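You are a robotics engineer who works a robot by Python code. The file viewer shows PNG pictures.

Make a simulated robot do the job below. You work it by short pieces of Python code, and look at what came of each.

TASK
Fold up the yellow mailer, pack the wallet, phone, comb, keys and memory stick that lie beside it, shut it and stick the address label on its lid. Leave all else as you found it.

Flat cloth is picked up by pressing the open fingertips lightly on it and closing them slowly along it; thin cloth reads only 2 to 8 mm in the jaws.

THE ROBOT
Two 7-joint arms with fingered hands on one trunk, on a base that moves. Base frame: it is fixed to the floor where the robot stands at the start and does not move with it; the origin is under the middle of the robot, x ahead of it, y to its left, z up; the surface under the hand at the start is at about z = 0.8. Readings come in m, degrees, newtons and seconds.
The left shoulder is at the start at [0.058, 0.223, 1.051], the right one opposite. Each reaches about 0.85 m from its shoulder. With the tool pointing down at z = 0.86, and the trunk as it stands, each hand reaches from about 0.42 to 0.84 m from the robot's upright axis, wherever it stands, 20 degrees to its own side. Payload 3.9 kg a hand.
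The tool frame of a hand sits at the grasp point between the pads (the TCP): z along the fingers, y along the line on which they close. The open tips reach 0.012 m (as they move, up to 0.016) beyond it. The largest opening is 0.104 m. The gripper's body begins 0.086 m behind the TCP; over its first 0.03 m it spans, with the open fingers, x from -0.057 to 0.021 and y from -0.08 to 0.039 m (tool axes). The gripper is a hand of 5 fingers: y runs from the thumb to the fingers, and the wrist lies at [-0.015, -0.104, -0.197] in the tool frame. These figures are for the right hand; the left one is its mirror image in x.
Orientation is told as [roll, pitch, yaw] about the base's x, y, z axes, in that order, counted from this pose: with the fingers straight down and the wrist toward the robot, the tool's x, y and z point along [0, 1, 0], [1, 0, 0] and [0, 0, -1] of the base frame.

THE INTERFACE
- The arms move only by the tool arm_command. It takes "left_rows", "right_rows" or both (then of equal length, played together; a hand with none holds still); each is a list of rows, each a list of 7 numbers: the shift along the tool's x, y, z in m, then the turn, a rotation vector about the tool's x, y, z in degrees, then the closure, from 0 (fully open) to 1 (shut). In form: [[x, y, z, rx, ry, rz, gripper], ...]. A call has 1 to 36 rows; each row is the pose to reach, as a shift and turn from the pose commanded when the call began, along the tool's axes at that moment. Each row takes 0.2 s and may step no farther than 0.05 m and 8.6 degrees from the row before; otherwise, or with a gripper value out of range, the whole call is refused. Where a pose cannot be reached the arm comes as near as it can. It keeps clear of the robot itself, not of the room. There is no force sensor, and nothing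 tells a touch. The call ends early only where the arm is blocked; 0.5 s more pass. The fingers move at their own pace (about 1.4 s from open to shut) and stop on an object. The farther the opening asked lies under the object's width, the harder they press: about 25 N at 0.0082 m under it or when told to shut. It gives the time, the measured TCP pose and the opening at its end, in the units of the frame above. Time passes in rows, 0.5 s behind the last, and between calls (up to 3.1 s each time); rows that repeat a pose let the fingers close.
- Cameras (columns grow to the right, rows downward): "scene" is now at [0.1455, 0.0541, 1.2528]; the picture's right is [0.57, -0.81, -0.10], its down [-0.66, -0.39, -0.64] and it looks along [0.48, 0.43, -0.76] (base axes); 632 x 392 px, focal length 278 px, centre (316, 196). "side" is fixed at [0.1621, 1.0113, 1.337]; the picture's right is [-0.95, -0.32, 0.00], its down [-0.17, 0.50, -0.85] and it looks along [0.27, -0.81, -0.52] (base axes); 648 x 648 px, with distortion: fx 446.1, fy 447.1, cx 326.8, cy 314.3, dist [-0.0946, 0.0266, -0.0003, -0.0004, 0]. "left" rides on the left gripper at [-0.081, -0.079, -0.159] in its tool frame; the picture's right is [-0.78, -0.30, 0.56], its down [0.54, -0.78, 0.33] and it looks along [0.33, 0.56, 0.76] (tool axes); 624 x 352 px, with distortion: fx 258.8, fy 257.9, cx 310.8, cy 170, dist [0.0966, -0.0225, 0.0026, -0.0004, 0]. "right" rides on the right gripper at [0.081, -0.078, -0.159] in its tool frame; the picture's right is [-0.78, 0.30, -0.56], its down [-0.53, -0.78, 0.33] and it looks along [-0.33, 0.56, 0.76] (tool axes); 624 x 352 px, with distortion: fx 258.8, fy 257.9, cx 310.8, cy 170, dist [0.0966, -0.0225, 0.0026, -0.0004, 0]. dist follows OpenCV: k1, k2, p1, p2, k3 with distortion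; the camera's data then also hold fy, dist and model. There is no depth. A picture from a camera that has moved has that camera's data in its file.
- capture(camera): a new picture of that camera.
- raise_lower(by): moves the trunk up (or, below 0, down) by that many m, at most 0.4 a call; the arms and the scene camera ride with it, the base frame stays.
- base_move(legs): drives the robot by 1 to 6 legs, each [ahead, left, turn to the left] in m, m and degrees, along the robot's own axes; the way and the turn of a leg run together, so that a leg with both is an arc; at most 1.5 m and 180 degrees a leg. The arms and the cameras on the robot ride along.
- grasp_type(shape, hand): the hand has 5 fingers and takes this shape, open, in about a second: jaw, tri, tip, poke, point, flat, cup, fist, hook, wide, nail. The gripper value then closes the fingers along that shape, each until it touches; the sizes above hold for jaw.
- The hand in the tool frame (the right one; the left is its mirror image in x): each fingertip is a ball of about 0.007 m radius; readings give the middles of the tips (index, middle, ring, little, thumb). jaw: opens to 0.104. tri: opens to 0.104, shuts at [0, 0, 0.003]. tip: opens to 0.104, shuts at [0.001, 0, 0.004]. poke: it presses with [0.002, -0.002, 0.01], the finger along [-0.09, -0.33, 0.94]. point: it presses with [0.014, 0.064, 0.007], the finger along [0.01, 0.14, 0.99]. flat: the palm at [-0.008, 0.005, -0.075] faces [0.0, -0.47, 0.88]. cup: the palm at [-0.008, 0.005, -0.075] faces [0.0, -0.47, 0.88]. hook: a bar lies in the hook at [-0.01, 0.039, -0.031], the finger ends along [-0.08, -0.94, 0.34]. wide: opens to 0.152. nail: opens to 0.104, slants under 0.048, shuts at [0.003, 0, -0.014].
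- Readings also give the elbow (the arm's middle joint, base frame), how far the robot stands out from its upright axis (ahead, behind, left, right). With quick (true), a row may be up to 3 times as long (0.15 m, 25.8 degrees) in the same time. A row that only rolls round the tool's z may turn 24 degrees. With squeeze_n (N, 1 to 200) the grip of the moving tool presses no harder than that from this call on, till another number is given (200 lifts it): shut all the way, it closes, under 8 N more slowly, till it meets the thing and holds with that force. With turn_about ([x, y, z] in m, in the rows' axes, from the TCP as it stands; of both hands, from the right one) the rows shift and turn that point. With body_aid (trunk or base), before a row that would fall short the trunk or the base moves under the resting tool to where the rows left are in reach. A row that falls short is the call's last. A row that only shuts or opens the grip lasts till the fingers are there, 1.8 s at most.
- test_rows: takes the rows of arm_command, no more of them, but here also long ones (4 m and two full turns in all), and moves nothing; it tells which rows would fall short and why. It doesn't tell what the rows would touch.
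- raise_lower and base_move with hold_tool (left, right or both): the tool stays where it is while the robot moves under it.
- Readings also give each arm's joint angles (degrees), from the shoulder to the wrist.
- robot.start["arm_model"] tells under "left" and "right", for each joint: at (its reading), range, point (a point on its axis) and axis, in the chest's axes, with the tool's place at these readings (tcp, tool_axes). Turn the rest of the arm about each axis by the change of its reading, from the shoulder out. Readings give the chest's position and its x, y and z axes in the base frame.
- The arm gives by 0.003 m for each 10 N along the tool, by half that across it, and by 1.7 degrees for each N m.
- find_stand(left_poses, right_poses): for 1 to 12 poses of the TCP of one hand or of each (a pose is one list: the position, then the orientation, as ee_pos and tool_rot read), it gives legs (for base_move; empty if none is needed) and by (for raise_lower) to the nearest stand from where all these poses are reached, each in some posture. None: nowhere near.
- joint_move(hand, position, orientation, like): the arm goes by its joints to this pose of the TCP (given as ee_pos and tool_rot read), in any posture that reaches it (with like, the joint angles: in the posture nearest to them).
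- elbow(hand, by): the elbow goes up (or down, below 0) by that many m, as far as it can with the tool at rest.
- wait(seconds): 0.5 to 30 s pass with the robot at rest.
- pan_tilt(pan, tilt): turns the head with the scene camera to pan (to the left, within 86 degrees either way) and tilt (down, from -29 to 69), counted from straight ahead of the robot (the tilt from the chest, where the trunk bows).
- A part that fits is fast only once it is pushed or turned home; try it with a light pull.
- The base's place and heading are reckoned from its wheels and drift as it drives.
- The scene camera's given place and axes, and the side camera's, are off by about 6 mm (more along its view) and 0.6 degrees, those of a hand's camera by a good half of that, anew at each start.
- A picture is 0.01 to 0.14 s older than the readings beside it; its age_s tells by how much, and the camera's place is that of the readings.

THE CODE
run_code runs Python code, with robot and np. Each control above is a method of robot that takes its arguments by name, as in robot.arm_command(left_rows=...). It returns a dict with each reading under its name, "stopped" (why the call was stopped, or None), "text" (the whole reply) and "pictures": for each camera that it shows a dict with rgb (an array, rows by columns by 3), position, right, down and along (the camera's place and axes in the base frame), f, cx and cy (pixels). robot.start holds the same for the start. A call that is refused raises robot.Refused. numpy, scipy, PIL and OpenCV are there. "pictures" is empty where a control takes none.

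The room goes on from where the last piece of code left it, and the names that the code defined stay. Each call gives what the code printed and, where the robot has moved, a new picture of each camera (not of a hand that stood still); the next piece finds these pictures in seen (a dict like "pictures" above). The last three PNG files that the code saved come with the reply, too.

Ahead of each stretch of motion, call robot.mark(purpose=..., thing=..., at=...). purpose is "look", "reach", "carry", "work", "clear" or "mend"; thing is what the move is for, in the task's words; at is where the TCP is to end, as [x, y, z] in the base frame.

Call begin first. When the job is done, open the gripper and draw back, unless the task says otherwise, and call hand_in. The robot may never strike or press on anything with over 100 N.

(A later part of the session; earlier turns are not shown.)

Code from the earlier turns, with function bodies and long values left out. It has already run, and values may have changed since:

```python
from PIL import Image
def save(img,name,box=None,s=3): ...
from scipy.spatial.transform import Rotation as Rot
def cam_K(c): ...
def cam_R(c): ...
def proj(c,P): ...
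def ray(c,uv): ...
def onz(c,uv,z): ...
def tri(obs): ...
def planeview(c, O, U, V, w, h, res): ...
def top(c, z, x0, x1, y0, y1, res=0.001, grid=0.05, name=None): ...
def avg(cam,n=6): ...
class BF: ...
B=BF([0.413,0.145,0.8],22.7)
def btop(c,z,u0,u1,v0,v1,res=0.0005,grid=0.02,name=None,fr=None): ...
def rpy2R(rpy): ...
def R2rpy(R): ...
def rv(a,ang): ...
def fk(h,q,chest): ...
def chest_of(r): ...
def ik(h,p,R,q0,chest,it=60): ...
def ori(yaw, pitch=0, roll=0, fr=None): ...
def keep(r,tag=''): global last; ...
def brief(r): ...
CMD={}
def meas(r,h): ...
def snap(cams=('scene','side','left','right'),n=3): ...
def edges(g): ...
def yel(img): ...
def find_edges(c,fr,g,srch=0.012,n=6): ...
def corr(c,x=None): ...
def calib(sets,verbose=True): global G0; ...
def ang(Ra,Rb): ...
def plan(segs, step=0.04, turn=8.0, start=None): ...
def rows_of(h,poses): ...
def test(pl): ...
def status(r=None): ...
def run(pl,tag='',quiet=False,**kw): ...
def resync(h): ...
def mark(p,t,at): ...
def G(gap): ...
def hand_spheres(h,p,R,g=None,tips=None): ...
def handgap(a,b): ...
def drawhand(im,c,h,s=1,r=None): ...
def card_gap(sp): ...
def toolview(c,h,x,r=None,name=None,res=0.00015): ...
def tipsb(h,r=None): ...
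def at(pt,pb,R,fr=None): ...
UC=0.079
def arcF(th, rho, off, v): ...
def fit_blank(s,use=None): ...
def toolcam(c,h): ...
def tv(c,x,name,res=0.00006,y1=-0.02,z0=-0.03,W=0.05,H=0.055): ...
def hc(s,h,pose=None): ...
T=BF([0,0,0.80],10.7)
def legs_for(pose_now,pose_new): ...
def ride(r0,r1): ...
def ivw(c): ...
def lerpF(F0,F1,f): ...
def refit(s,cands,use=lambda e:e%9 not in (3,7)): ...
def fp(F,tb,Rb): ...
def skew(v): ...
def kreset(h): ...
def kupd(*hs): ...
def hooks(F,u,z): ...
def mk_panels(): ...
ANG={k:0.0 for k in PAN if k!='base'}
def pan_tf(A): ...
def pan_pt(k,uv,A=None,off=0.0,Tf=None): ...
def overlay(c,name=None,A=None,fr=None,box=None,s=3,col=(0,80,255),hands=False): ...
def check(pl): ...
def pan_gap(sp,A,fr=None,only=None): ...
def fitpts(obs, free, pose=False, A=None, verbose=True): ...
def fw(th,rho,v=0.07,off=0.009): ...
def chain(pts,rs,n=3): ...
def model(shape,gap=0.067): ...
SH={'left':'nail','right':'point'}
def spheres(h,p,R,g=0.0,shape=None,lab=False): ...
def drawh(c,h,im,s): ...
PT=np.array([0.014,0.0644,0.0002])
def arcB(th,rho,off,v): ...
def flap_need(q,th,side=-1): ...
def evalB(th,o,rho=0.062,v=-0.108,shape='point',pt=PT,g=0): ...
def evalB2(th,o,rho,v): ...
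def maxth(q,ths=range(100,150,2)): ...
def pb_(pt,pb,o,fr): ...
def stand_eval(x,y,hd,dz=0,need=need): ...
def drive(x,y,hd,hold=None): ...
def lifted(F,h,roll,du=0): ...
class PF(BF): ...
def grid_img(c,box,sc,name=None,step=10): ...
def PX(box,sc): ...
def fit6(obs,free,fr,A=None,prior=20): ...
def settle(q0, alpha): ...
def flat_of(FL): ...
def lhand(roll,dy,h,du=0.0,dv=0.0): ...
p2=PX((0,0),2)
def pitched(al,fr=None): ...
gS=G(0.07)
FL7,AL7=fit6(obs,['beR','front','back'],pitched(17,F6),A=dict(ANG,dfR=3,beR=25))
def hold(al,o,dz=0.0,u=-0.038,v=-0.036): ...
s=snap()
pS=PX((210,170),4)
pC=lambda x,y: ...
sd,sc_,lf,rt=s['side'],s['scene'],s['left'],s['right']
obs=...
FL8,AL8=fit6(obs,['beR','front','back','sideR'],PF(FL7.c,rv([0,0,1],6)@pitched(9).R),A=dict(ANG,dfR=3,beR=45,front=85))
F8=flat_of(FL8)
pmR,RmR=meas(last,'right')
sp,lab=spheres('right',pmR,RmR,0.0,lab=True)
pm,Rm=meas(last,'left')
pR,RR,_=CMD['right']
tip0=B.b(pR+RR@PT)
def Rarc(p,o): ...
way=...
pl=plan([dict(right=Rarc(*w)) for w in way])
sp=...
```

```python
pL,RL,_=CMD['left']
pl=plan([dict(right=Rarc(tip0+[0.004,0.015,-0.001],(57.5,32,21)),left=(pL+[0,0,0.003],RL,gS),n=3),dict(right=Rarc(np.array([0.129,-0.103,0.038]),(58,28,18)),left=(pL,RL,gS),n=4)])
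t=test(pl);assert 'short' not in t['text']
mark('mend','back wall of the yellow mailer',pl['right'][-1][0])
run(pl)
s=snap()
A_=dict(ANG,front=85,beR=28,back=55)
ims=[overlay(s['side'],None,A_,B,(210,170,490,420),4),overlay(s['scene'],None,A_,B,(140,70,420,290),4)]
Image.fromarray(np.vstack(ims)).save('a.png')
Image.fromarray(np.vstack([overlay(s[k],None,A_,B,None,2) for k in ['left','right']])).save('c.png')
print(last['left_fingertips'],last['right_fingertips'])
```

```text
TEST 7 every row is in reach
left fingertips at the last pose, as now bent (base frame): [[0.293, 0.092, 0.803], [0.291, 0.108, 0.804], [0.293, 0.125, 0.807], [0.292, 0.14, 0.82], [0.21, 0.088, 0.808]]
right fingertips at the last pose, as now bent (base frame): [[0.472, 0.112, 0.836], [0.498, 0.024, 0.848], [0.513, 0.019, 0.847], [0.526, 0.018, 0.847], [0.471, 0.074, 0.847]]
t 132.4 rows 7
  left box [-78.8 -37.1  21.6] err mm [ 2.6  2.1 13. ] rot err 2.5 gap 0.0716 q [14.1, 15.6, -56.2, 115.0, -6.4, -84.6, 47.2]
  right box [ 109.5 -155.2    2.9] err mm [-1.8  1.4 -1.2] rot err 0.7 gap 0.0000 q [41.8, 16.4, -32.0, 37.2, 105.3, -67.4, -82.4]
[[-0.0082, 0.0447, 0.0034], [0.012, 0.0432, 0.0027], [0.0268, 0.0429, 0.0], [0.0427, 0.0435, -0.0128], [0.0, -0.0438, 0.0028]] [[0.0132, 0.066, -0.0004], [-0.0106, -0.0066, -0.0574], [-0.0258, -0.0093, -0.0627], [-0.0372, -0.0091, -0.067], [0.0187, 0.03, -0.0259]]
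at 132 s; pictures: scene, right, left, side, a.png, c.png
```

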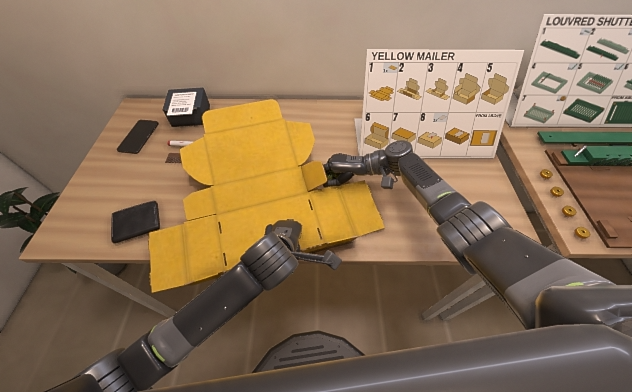

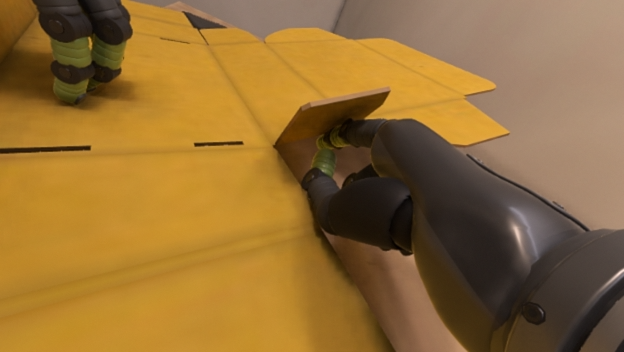

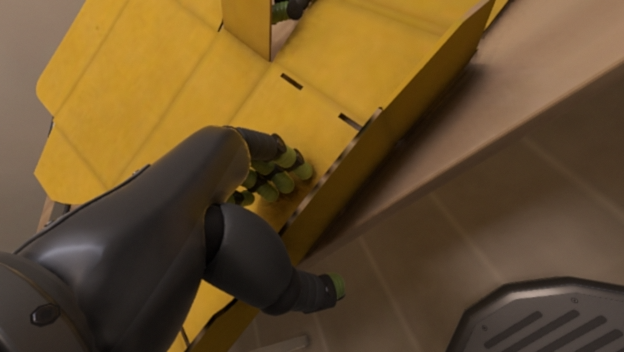

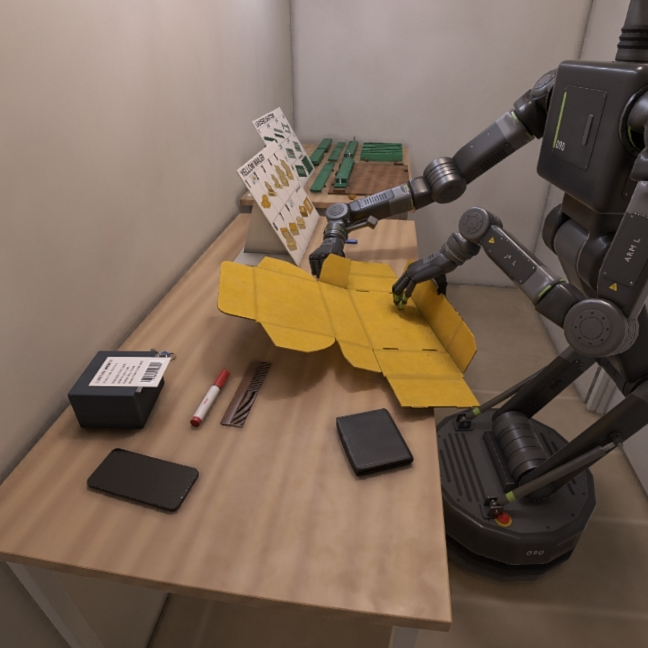

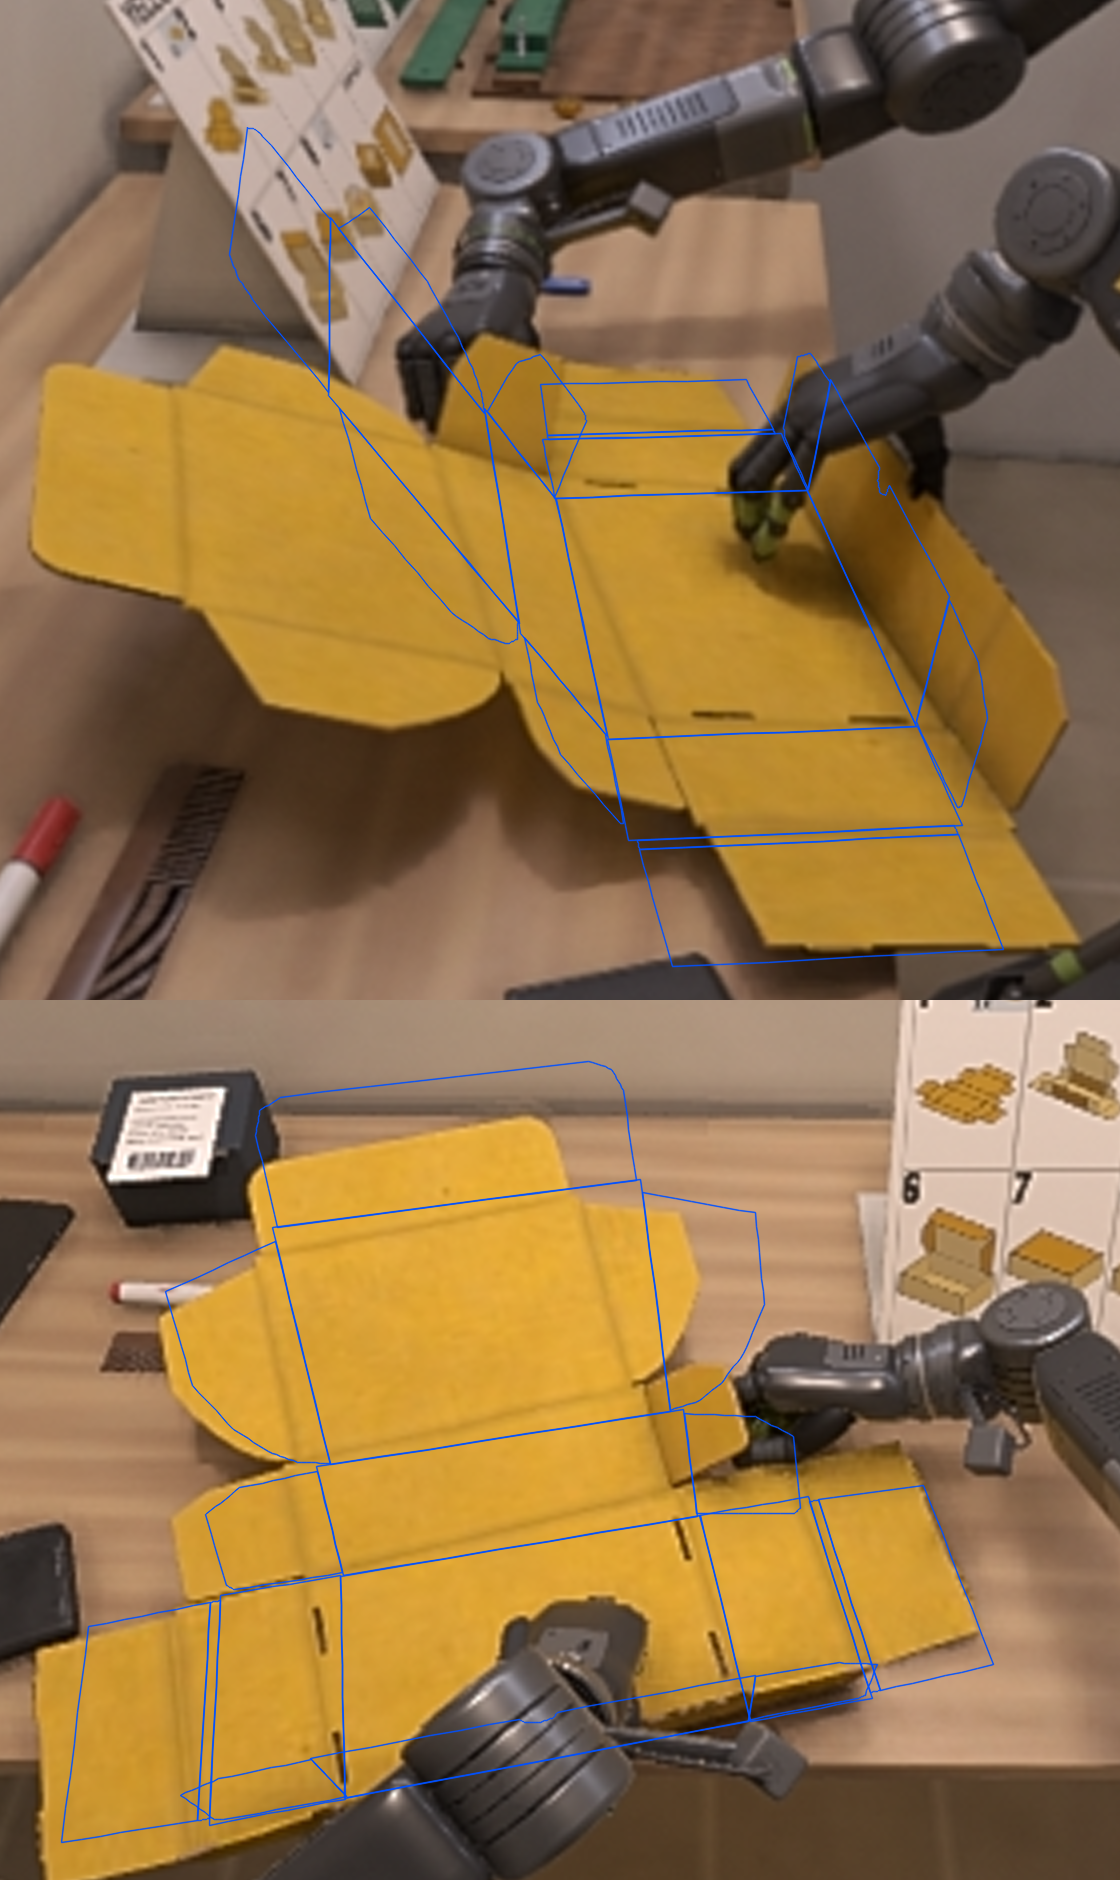

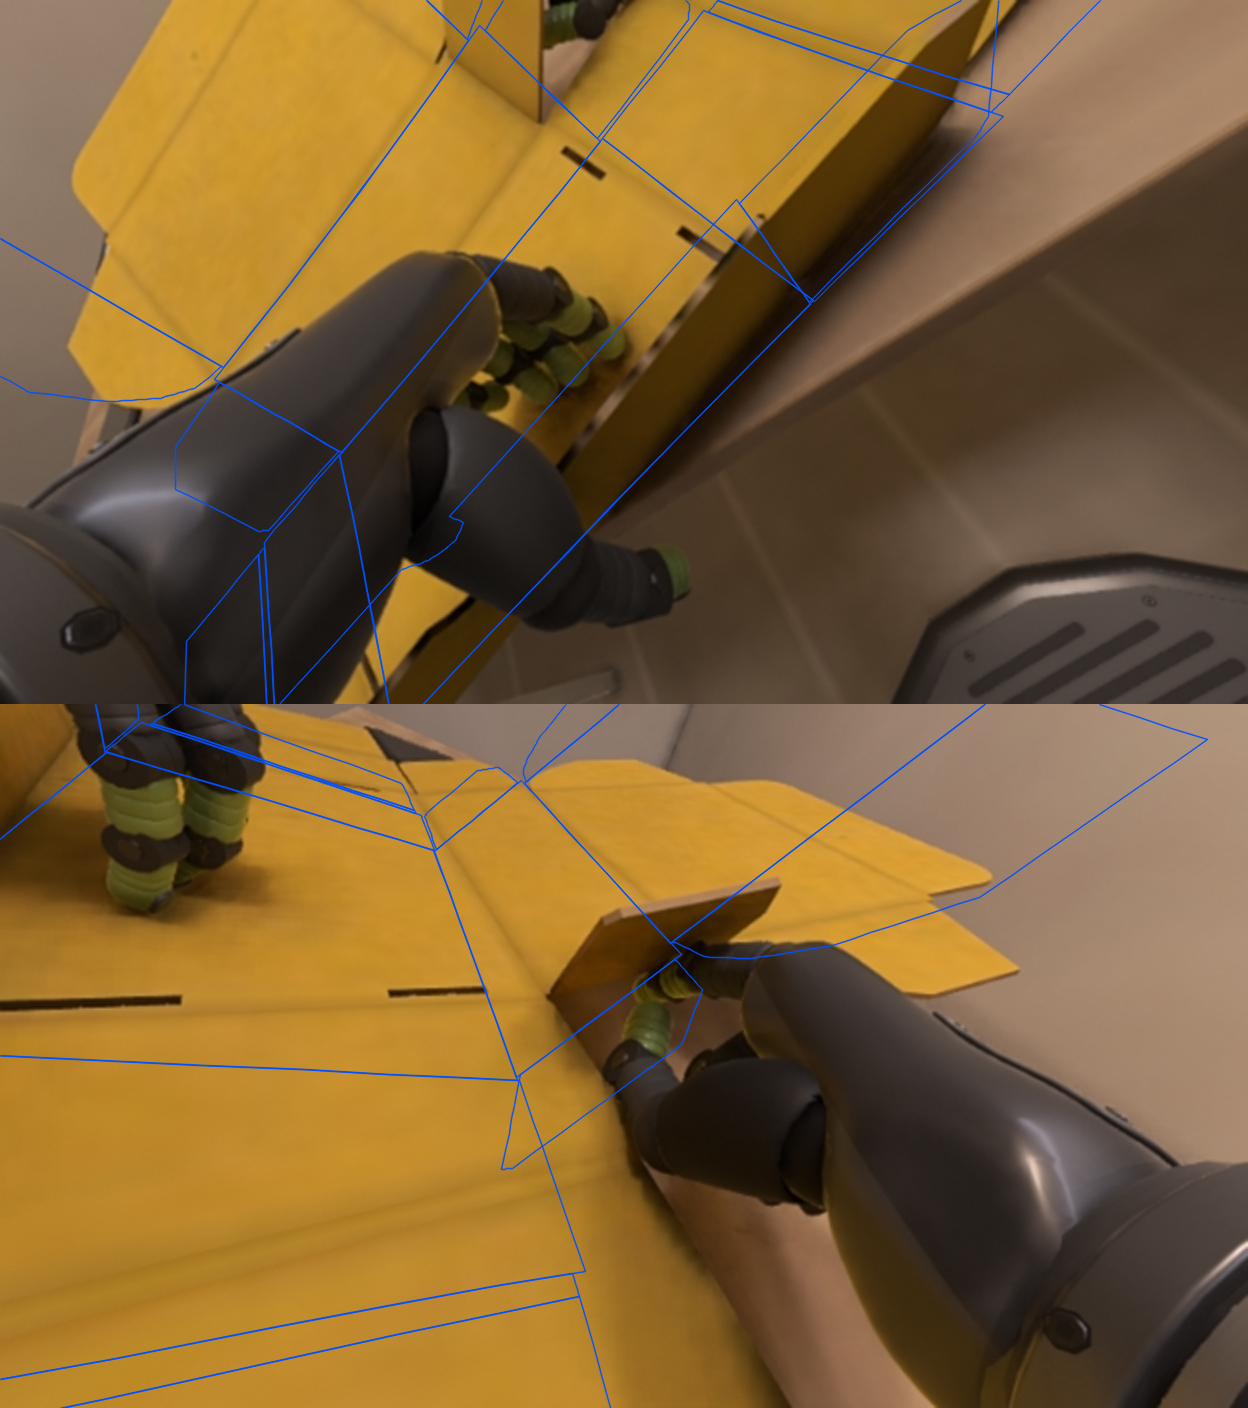

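```python
pS=PX((210,170),4);pC=lambda x,y:PX((140,70),4)(x,y-1000)
sd,sc_,lf,rt=s['side'],s['scene'],s['left'],s['right']
obs=[(sd,'inL',(72.7,286),pS(767,944)),(sd,'inL',(-72.7,286),pS(1081,942)),(sd,'dfL',(280,183),pS(267,702)),(sd,'beL',(137,197),pS(579,788)),(sd,'dfR',(280,-183),pS(220,347)),(sd,'feL',(-137,197),pS(1068,720)),(sd,'beR',(137,-197),pS(483,333)),
(sc_,'inR',(72.7,-286),pC(897,1443)),(sc_,'inR',(-72.7,-286),pC(978,1631)),(sc_,'inL',(72.7,286),pC(39,1651)),(sc_,'dfL',(280,183),pC(161,1319)),(sc_,'dfR',(280,-183),pC(681,1213)),(rt,'dfR',(280,-183),p2(1020,971-704)),(rt,'beR',(137,-197),p2(780,880-704)),(rt,'base',(79,-124),p2(549,997-704)),(lf,'front',(-156,-122.5),p2(762,216)),(lf,'base',(79,-124),p2(541,122))]
FL9,AL9=fit6(obs,['beR','front','back'],PF(FL8.c,rv([0,0,1],6)@FL8.R),A=dict(ANG,dfR=3,beR=50,front=82,back=8))
F9=flat_of(FL9);print(T.b(F9.c),F9.yaw, np.round(Rot.from_matrix(F9.R.T@FL9.R).as_euler('xyz',degrees=True),1))
B.set(F9.c,F9.yaw)
pmR,RmR=meas(last,'right')
sp,lab=spheres('right',pmR,RmR,0.0,lab=True);print(pan_gap(sp,AL9,FL9))
print('finger',np.round(B.b(sp[[83,88,93],:3])*1000,1),np.round(FL9.b(sp[93,:3])*1000,1))
print('thumb',[np.round(B.b(x[:3])*1000).tolist()+[round(float(x[3])*1000)] for x,l in zip(sp,lab) if l=='thumb'])
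pm,Rm=meas(last,'left');print('left tips',np.round(FL9.b(np.array(last['left_fingertips'])@Rm.T+pm)*1000,1),B.b(pm),pan_gap(spheres('left',pm,Rm,gS),AL9,FL9,only=['front','base']))
print(T.b(FL9.w([[-0.079,-0.045,0],[-0.079,-0.124,0],[-0.079,0.124,0],[-0.0727,0.286,0],[0.0727,0.286,0],[0.079,-0.2025,0],[-0.0727,-0.286,0]]))*1000, T.b(B.w([[0.0727,0.286,0],[0,0.289,0]])))
Image.fromarray(np.vstack([overlay(s[k],None,AL9,FL9,None,2) for k in ['left','right']])).save('c.png')
grid_img(s['right'],(230,70,430,270),6,'a.png');
```

```text
T [331.7722 106.3252  14.5406] rpy [-0.2 -9.7 28.4] {'beR': 51.5, 'front': 81.8, 'back': 10.3} res 2.4 1.01
[0.3329 0.1066 0.    ] 28.362811320194794 [-0.2 -9.7  0. ]
{'base': (34, 106), 'front': (164, 100), 'back': (-2, 92), 'lid': (29, 92), 'tuck': (173, 75), 'feL': (310, 93), 'beL': (237, 93), 'dfL': (231, 93), 'sideL': (242, 93), 'stripL': (321, 93), 'inL': (327, 93), 'feR': (113, 39), 'beR': (-2, 92), 'dfR': (28, 91), 'sideR': (-6, 99), 'stripR': (-6, 99), 'inR': (-4, 99)}
finger [[ 104.9 -190.3   85.6]
 [ 115.3 -153.1   64.6]
 [ 119.5 -122.8   36.5]] [ 122.5 -122.9    0.9]
thumb [[78.0, -233.0, 69.0, 17], [77.0, -227.0, 63.0, 16], [77.0, -221.0, 56.0, 15], [76.0, -216.0, 50.0, 15], [75.0, -210.0, 43.0, 14], [75.0, -204.0, 37.0, 13], [77.0, -197.0, 36.0, 12], [80.0, -189.0, 36.0, 11], [83.0, -181.0, 36.0, 10], [86.0, -173.0, 35.0, 9], [90.0, -168.0, 39.0, 9], [94.0, -163.0, 42.0, 9], [98.0, -158.0, 45.0, 8]]
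left tips [[ -38.9  -61.9    9.6]
 [ -32.9  -42.5    9.5]
 [ -27.4  -28.6   11.4]
 [ -19.   -14.2   23.1]
 [-117.   -22.4   24.8]] [-0.0798 -0.0382  0.0216] {'base': (-1, 64), 'front': (-1, 90)}
[[ 271.2431   39.7816    1.3429]
 [ 295.2127  -35.4939    1.5886]
 [ 219.9663  200.8139    0.8173]
 [ 176.7292  357.0635    1.3772]
 [ 313.2628  400.6194   25.9251]
 [ 467.396   -62.9625   28.5079]
 [ 350.2815 -187.969     3.156 ]] [[0.3154 0.4012 0.    ]
 [0.2452 0.382  0.    ]]
at 132 s; pictures: c.png, a.png
```

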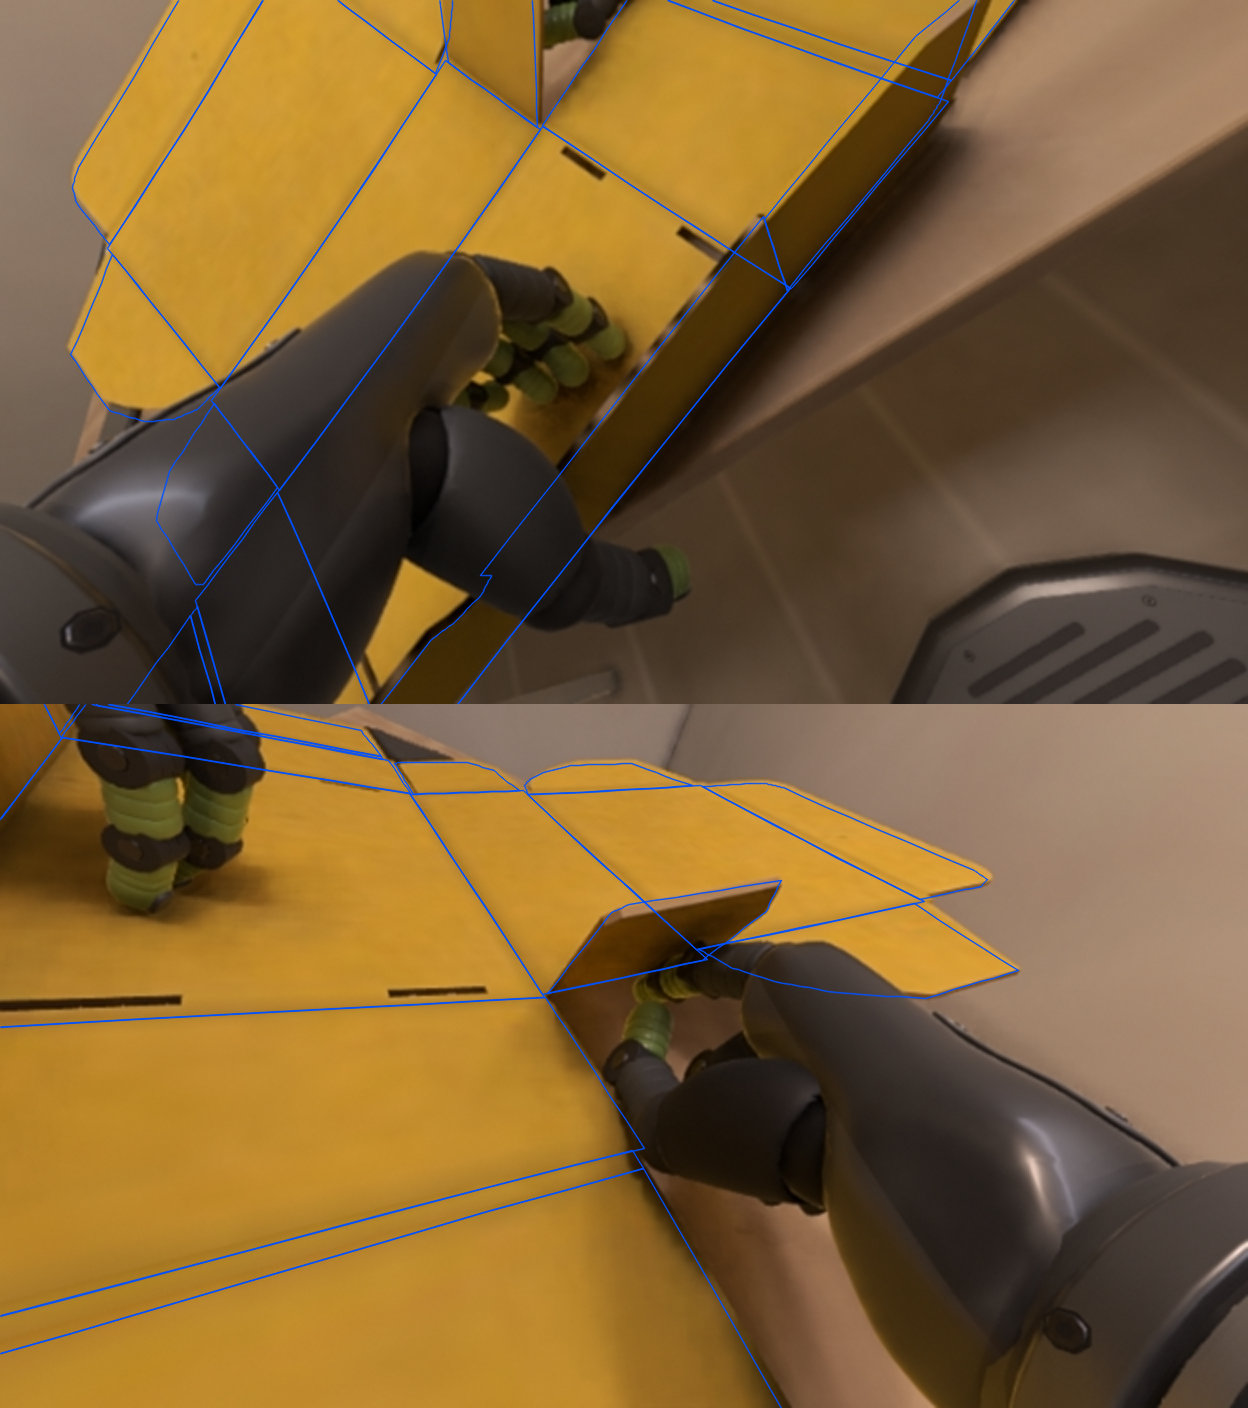

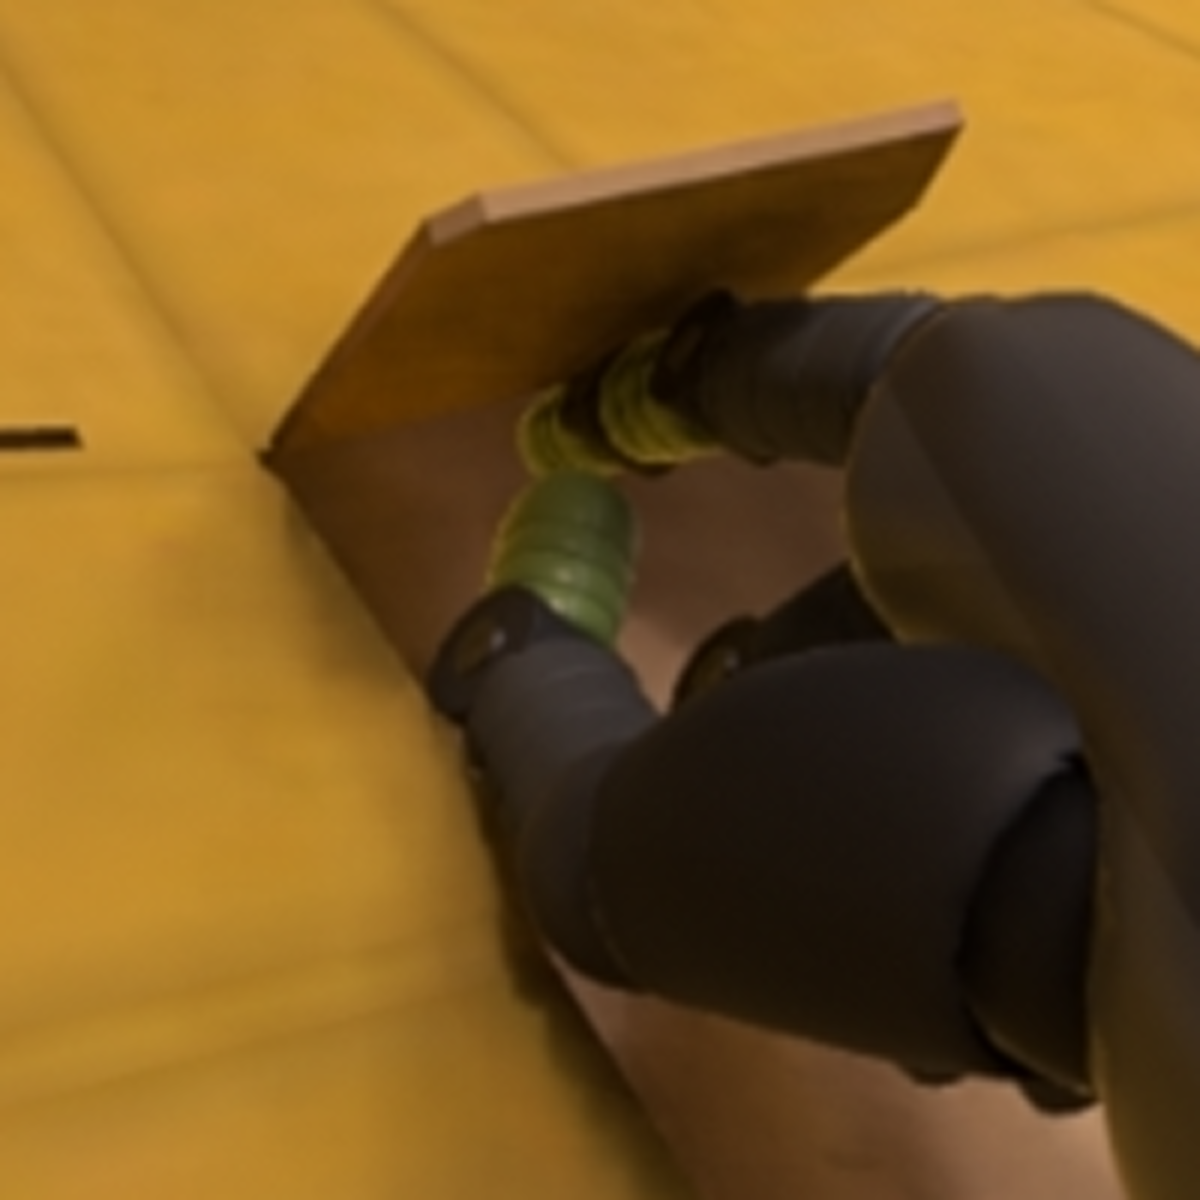

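```python
Bf=BF(T.w([0.335,0.066,0]),1.5)
pL,RL,_=CMD['left'];pR,RR,_=CMD['right']
RW=ori(80,35,0,fr=Bf);pW=Bf.w([0.125,-0.235,0.095])
segs=[dict(right=(pR+F9.R@[0.008,-0.022,0.0],RR,0.0),left=(pL+[0,0,0.008],RL,gS),n=2),
      dict(right=(pR+F9.R@[0.008,-0.075,0.004],RR,0.0),left=(F9.w([-0.082,-0.04,0.034]),ori(-18,-3,0,fr=F9),G(0.04)),n=3),
      dict(right=(pW+[0,0,-0.02],RW,0.0),left=(F9.w([-0.082,-0.04,0.036]),ori(-18,-3,0,fr=F9),1.0),n=4),
      dict(right=(pW,RW,0.0),n=1),
      dict(left=(Bf.w([-0.082,-0.04,0.0365]),ori(-17,-3,0,fr=Bf),1.0),n=7)]
pl=plan(segs);t=test(pl);check(pl)
print([round(card_gap(spheres('right',*x)),3) for x in pl['right'][:10]])
print([min(v[0] for v in pan_gap(spheres('right',*x),dict(ANG,front=85,beR=33,back=4),F9).values()) for x in pl['right'][:10]])
print(pan_gap(spheres('right',pW,RW,0.0,shape='jaw'),dict(ANG,front=85,beR=33,back=4),Bf,only=['beR','dfR','sideR','inR']))
assert 'short' not in t['text']
mark('mend','yellow mailer',pl['left'][-1][0])
run(pl,squeeze_n=18)
r=keep(robot.grasp_type(shape='jaw',hand='right'));SH['right']='jaw';CMD['right'][2]=0.0
status()
s=snap()
B.set(Bf.c,Bf.yaw)
A_=dict(ANG,front=88,beR=33,back=4)
ims=[overlay(s['side'],None,A_,B,(210,170,490,420),4),overlay(s['scene'],None,A_,B,(150,90,430,290),4)]
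Image.fromarray(np.vstack(ims)).save('a.png')
Image.fromarray(np.vstack([overlay(s[k],None,A_,B,None,2) for k in ['left','right']])).save('c.png')
```

```text
TEST 17 right hand would fall short: row 5 (row 5: joint 4 at its end (1 is at the shoulder); short by 0.01 m and 0.0 degrees; another posture of the arm reaches the last pose; with body_aid the robot looks for a place from which the rows are in reach)
left fingertips at the last pose, as now bent (base frame): [[0.277, 0.066, 0.831], [0.28, 0.086, 0.832], [0.284, 0.1, 0.835], [0.289, 0.115, 0.848], [0.194, 0.097, 0.836]]
right fingertips at the last pose, as now bent (base frame): [[0.442, -0.049, 0.935], [0.452, -0.144, 0.94], [0.466, -0.151, 0.942], [0.477, -0.155, 0.946], [0.43, -0.091, 0.935]]
min hand gap 0.160 at row 0
[0.07, 0.062, 0.048, 0.037, 0.03, 0.059, 0.09, 0.12, 0.151, 0.161]
[-9, -7, -2, -6, 7, 25, 48, 76, 93, 113]
{'beR': (72, 68), 'dfR': (113, 81), 'sideR': (96, 106), 'inR': (64, 106)}
Traceback (most recent call last):
  File "code91", line 13, in <module>
    assert 'short' not in t['text']
           ^^^^^^^^^^^^^^^^^^^^^^^^
AssertionError
at 132 s; pictures: scene, side
```

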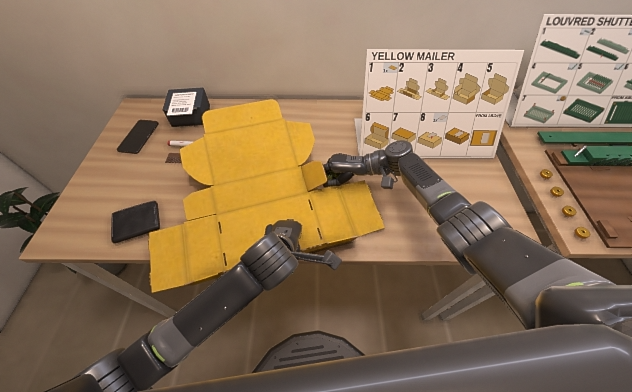

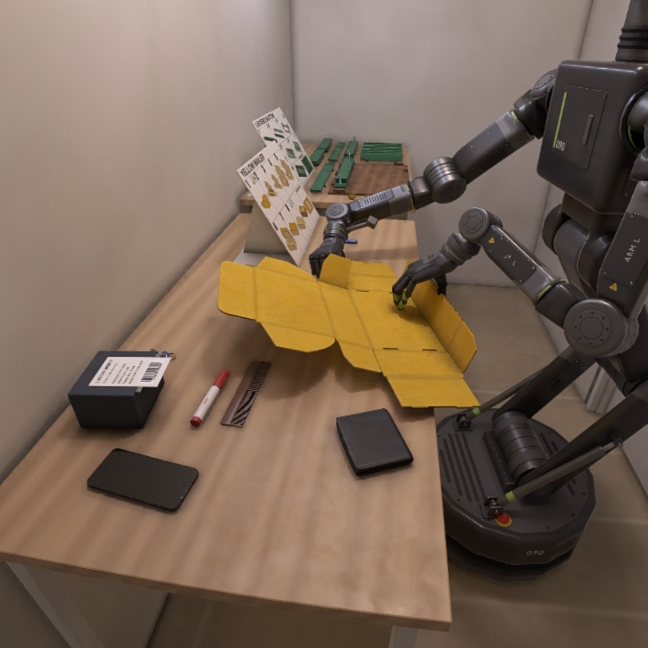

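```python
segs[0]['right']=(pR+F9.R@[0.002,-0.022,0.003],RR,0.0)
segs[1]['right']=(pR+F9.R@[-0.008,-0.072,0.012],ori(56,28,12,fr=F9),0.0)
pl=plan(segs);t=test(pl);check(pl)
print([round(card_gap(spheres('right',*x)),3) for x in pl['right'][:10]])
assert 'short' not in t['text']
mark('mend','yellow mailer',pl['left'][-1][0])
run(pl,squeeze_n=18)
r=keep(robot.grasp_type(shape='jaw',hand='right'));SH['right']='jaw';CMD['right'][2]=0.0
s=snap()
B.set(Bf.c,Bf.yaw);status()
A_=dict(ANG,front=88,beR=33,back=4)
ims=[overlay(s['side'],None,A_,B,(210,170,490,420),4),overlay(s['scene'],None,A_,B,(150,90,430,290),4)]
Image.fromarray(np.vstack(ims)).save('a.png')
Image.fromarray(np.vstack([overlay(s[k],None,A_,B,None,2) for k in ['left','right']])).save('c.png')
```

```text
TEST 17 every row is in reach
left fingertips at the last pose, as now bent (base frame): [[0.277, 0.066, 0.831], [0.28, 0.086, 0.832], [0.284, 0.1, 0.835], [0.289, 0.115, 0.848], [0.194, 0.097, 0.836]]
right fingertips at the last pose, as now bent (base frame): [[0.442, -0.049, 0.935], [0.452, -0.144, 0.94], [0.466, -0.151, 0.942], [0.477, -0.155, 0.946], [0.43, -0.091, 0.935]]
min hand gap 0.158 at row 0
[0.073, 0.066, 0.058, 0.053, 0.052, 0.077, 0.101, 0.126, 0.151, 0.161]
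t 136.2 rows 17
  left box [-102.5  -37.4   36.8] err mm [-1.   0.6  0.3] rot err 0.4 gap 0.0014 q [18.5, 22.7, -57.5, 120.1, 11.5, -78.8, 30.7]
  right box [  -6.7 -307.    95.7] err mm [-1.8 -1.5  0.7] rot err 0.1 gap 0.0959 q [11.8, 45.4, -15.2, 85.9, 116.3, -56.3, -80.3]
  left box [-83.2 -39.8  36.7] err mm [-1.2  0.2  0.2] rot err 0.5 gap 0.0021 q [18.4, 22.7, -57.5, 120.0, 11.5, -78.9, 30.7]
  right box [ 124.1 -237.2   95.6] err mm [-0.9 -2.2  0.6] rot err 0.1 gap 0.0992 q [11.8, 45.4, -15.2, 85.8, 116.3, -56.3, -80.4]
at 137 s; pictures: scene, right, left, side, a.png, c.png
```

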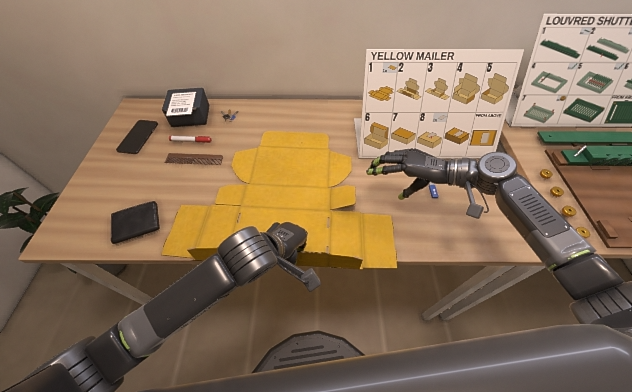

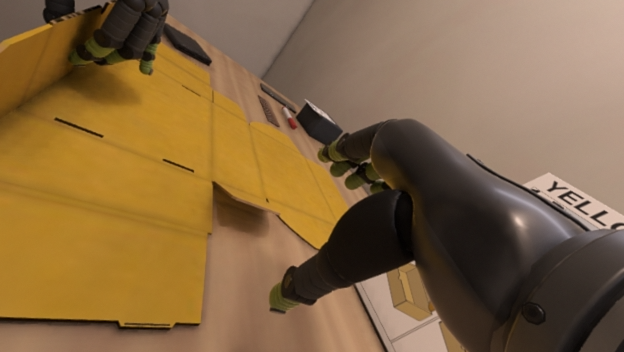

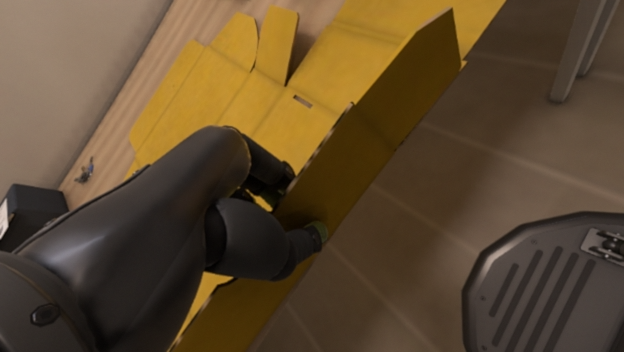

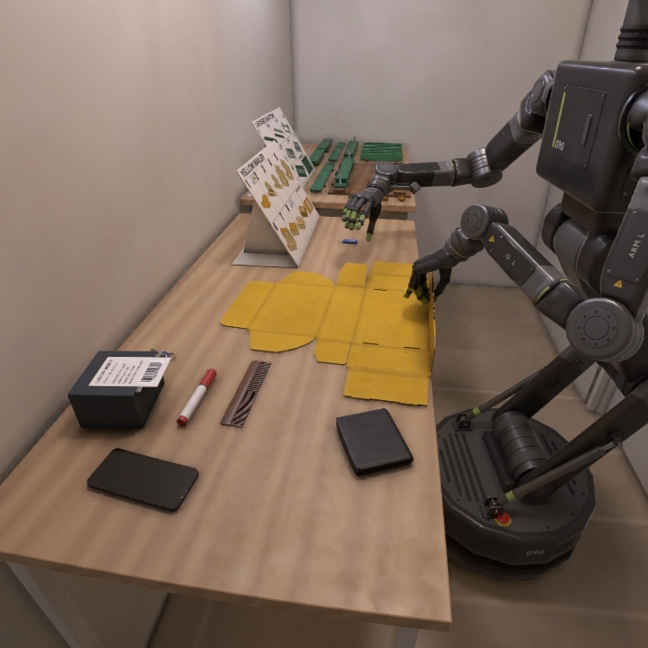

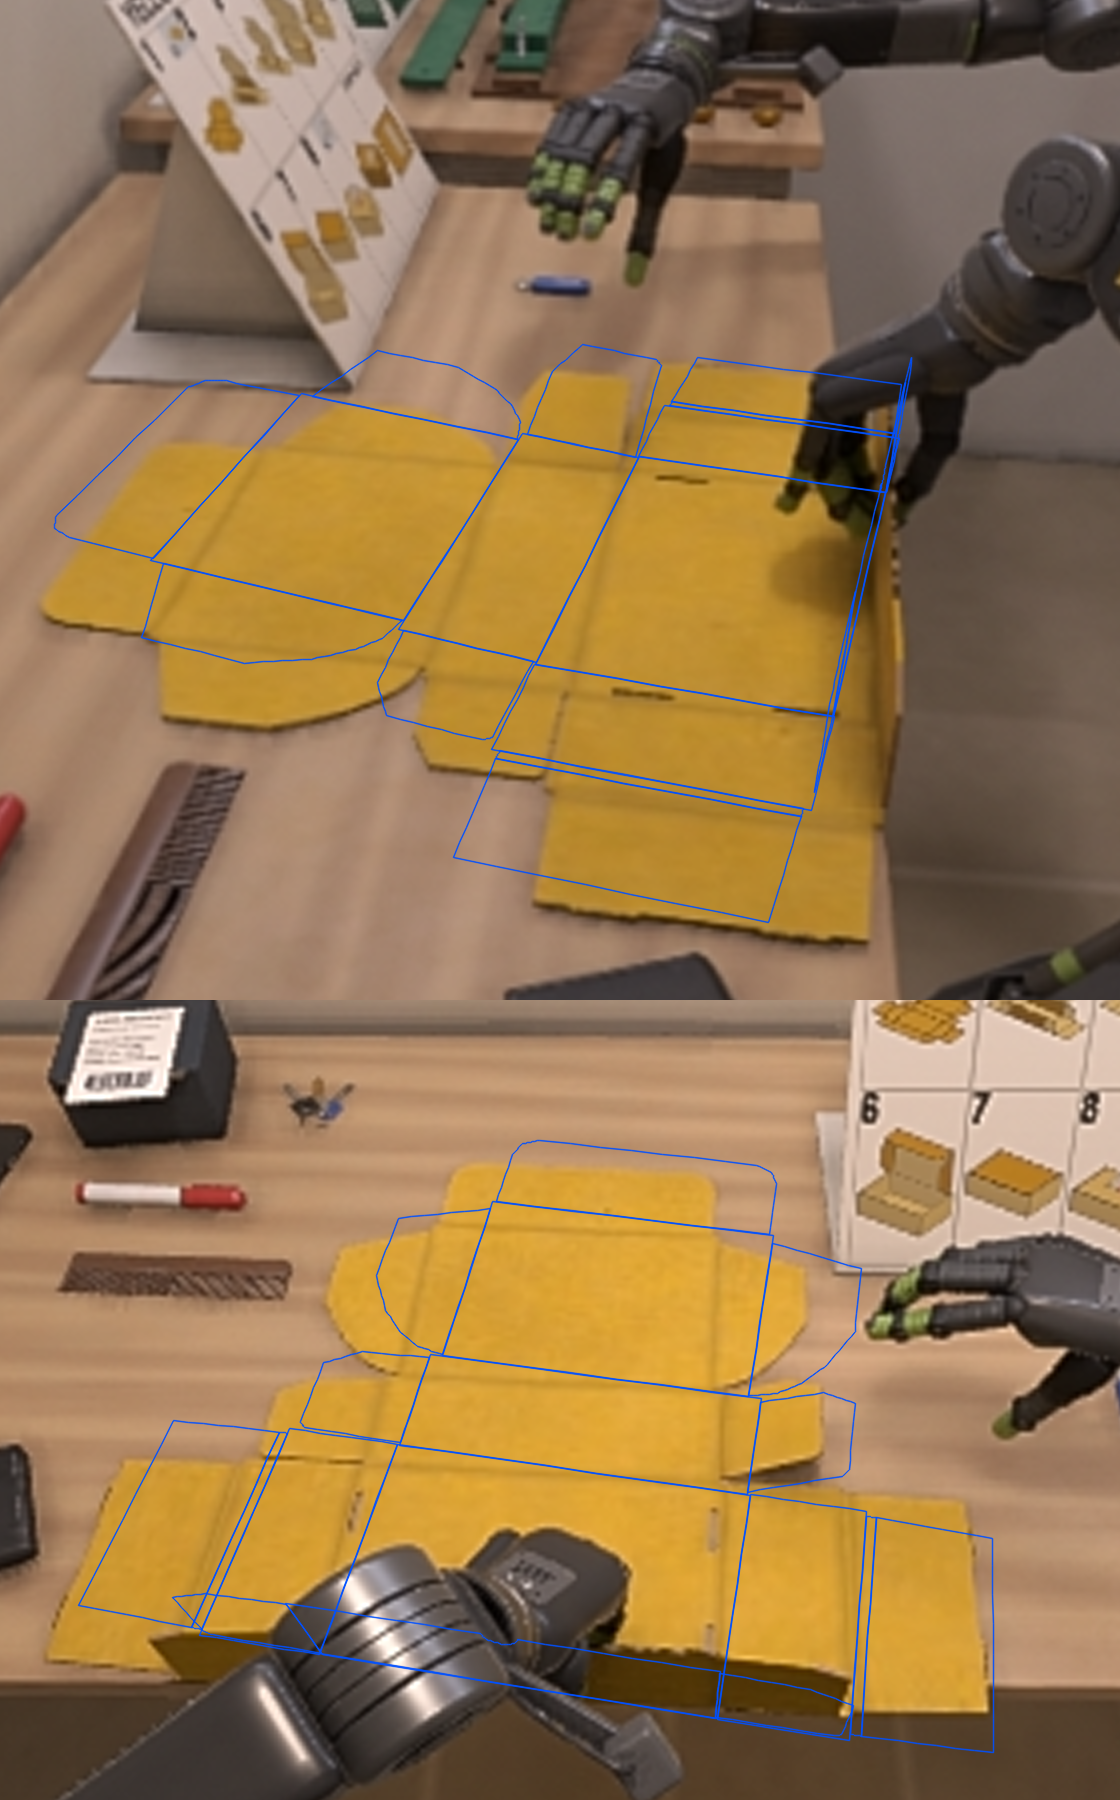

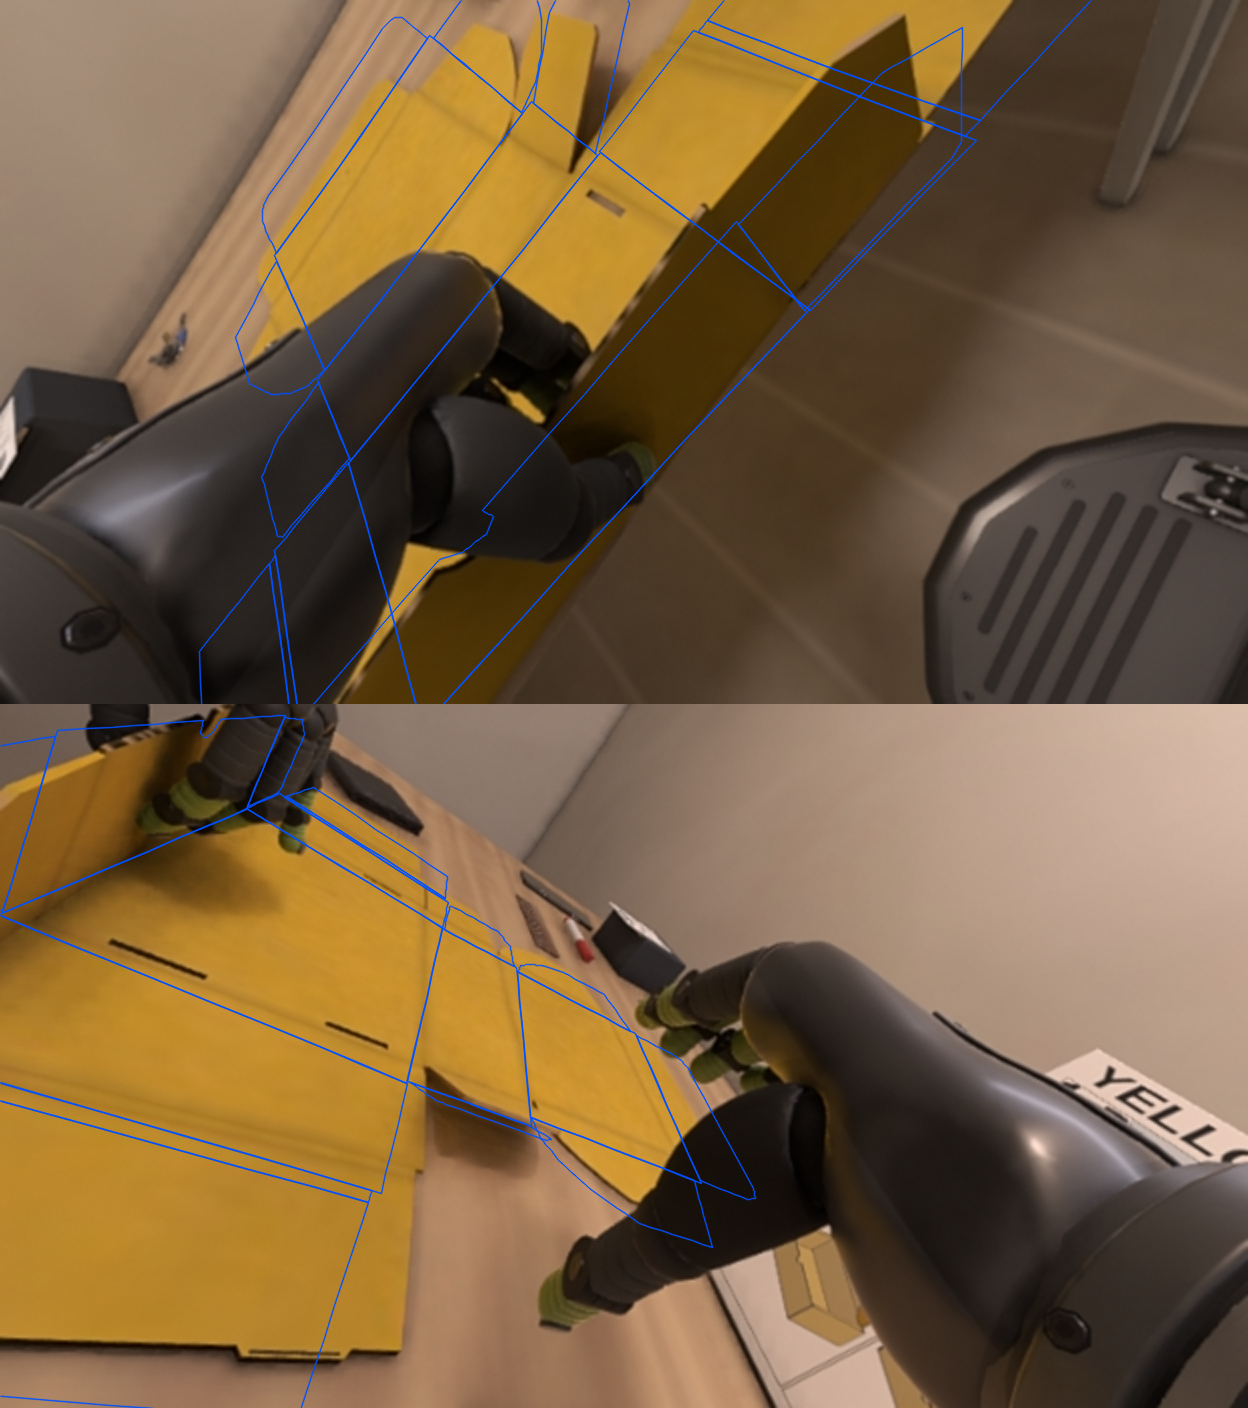

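```python
pS=PX((210,170),4);pC=lambda x,y:PX((150,90),4)(x,y-1000)
sd0=sd
sd,sc_,lf,rt=s['side'],s['scene'],s['left'],s['right']
obs=[(sd,'inL',(72.7,286),pS(534,901)),(sd,'inL',(-72.7,286),pS(870,938)),(sd,'dfL',(280,183),pS(162,716)),(sd,'beL',(137,197),pS(430,766)),(sd,'dfR',(280,-183),pS(333,401)),(sd,'beR',(137,-197),pS(549,370)),(sd,'beR',(84,-196),pS(628,377)),
(sc_,'inR',(72.7,-286),pC(966,1501)),(sc_,'inR',(-72.7,-286),pC(988,1712)),(sc_,'inL',(72.7,286),pC(125,1459)),(sc_,'inL',(-72.7,286),pC(48,1658)),(sc_,'dfL',(280,183),pC(342,1248)),(sc_,'dfR',(280,-183),pC(804,1267)),(rt,'inR',(72.7,-286),p2(402,1351-704)),(rt,'sideR',(79.5,-202.5),p2(424,1171-704)),(rt,'base',(79,-124),p2(427,1068-704)),(lf,'front',(-156,-122.5),p2(705,205)),(lf,'feR',(-137,-197),p2(904,15)),(lf,'beR',(84,-196),p2(597,27))]
FLa,ALa=fit6(obs,['beR','front','back'],PF(B.c,rv([0,0,1],5)@B.R),A=dict(ANG,dfR=3,beR=30,front=88,back=1))
Fa=flat_of(FLa);print(T.b(Fa.c),Fa.yaw, np.round(Rot.from_matrix(Fa.R.T@FLa.R).as_euler('xyz',degrees=True),1))
print(T.b(Fa.w([[-0.079,-0.045,0],[0.0727,0.286,0],[-0.0727,-0.286,0]]))*1000)
pm,Rm=meas(last,'left');print('left tips',np.round(Fa.b(np.array(last['left_fingertips'])@Rm.T+pm)*1000,1))
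a=btop(corr(FIRST['side']) if 'FIRST' in globals() else corr(dict(robot.start['pictures']['side'],name='side')),0.008,0.52,0.74,0.25,0.56,0.0005,0.02,None,fr=T)
b=btop(corr(sd),0.008,0.52,0.74,0.25,0.56,0.0005,0.02,None,fr=T)
Image.fromarray(np.hstack([a,b])).save('a.png')
```

```text
T [329.3986  76.6425   1.2007] rpy [-0.1 -0.   8.2] {'beR': 25.6, 'front': 89.4, 'back': -1.0} res 3.4 1.01
[0.3294 0.0766 0.    ] 8.227476190668263 [-0.1 -0.   0. ]
[[ 248.5309   35.0924    0.    ]
 [ 414.3691  359.2399    0.    ]
 [ 244.4282 -205.955     0.    ]]
left tips [[-76.  -47.9  32.4]
 [-75.1 -31.   34.4]
 [-70.7 -15.4  37. ]
 [-27.9 -18.1  46.6]
 [-88.8 -37.3  36. ]]
at 137 s; pictures: a.png
```

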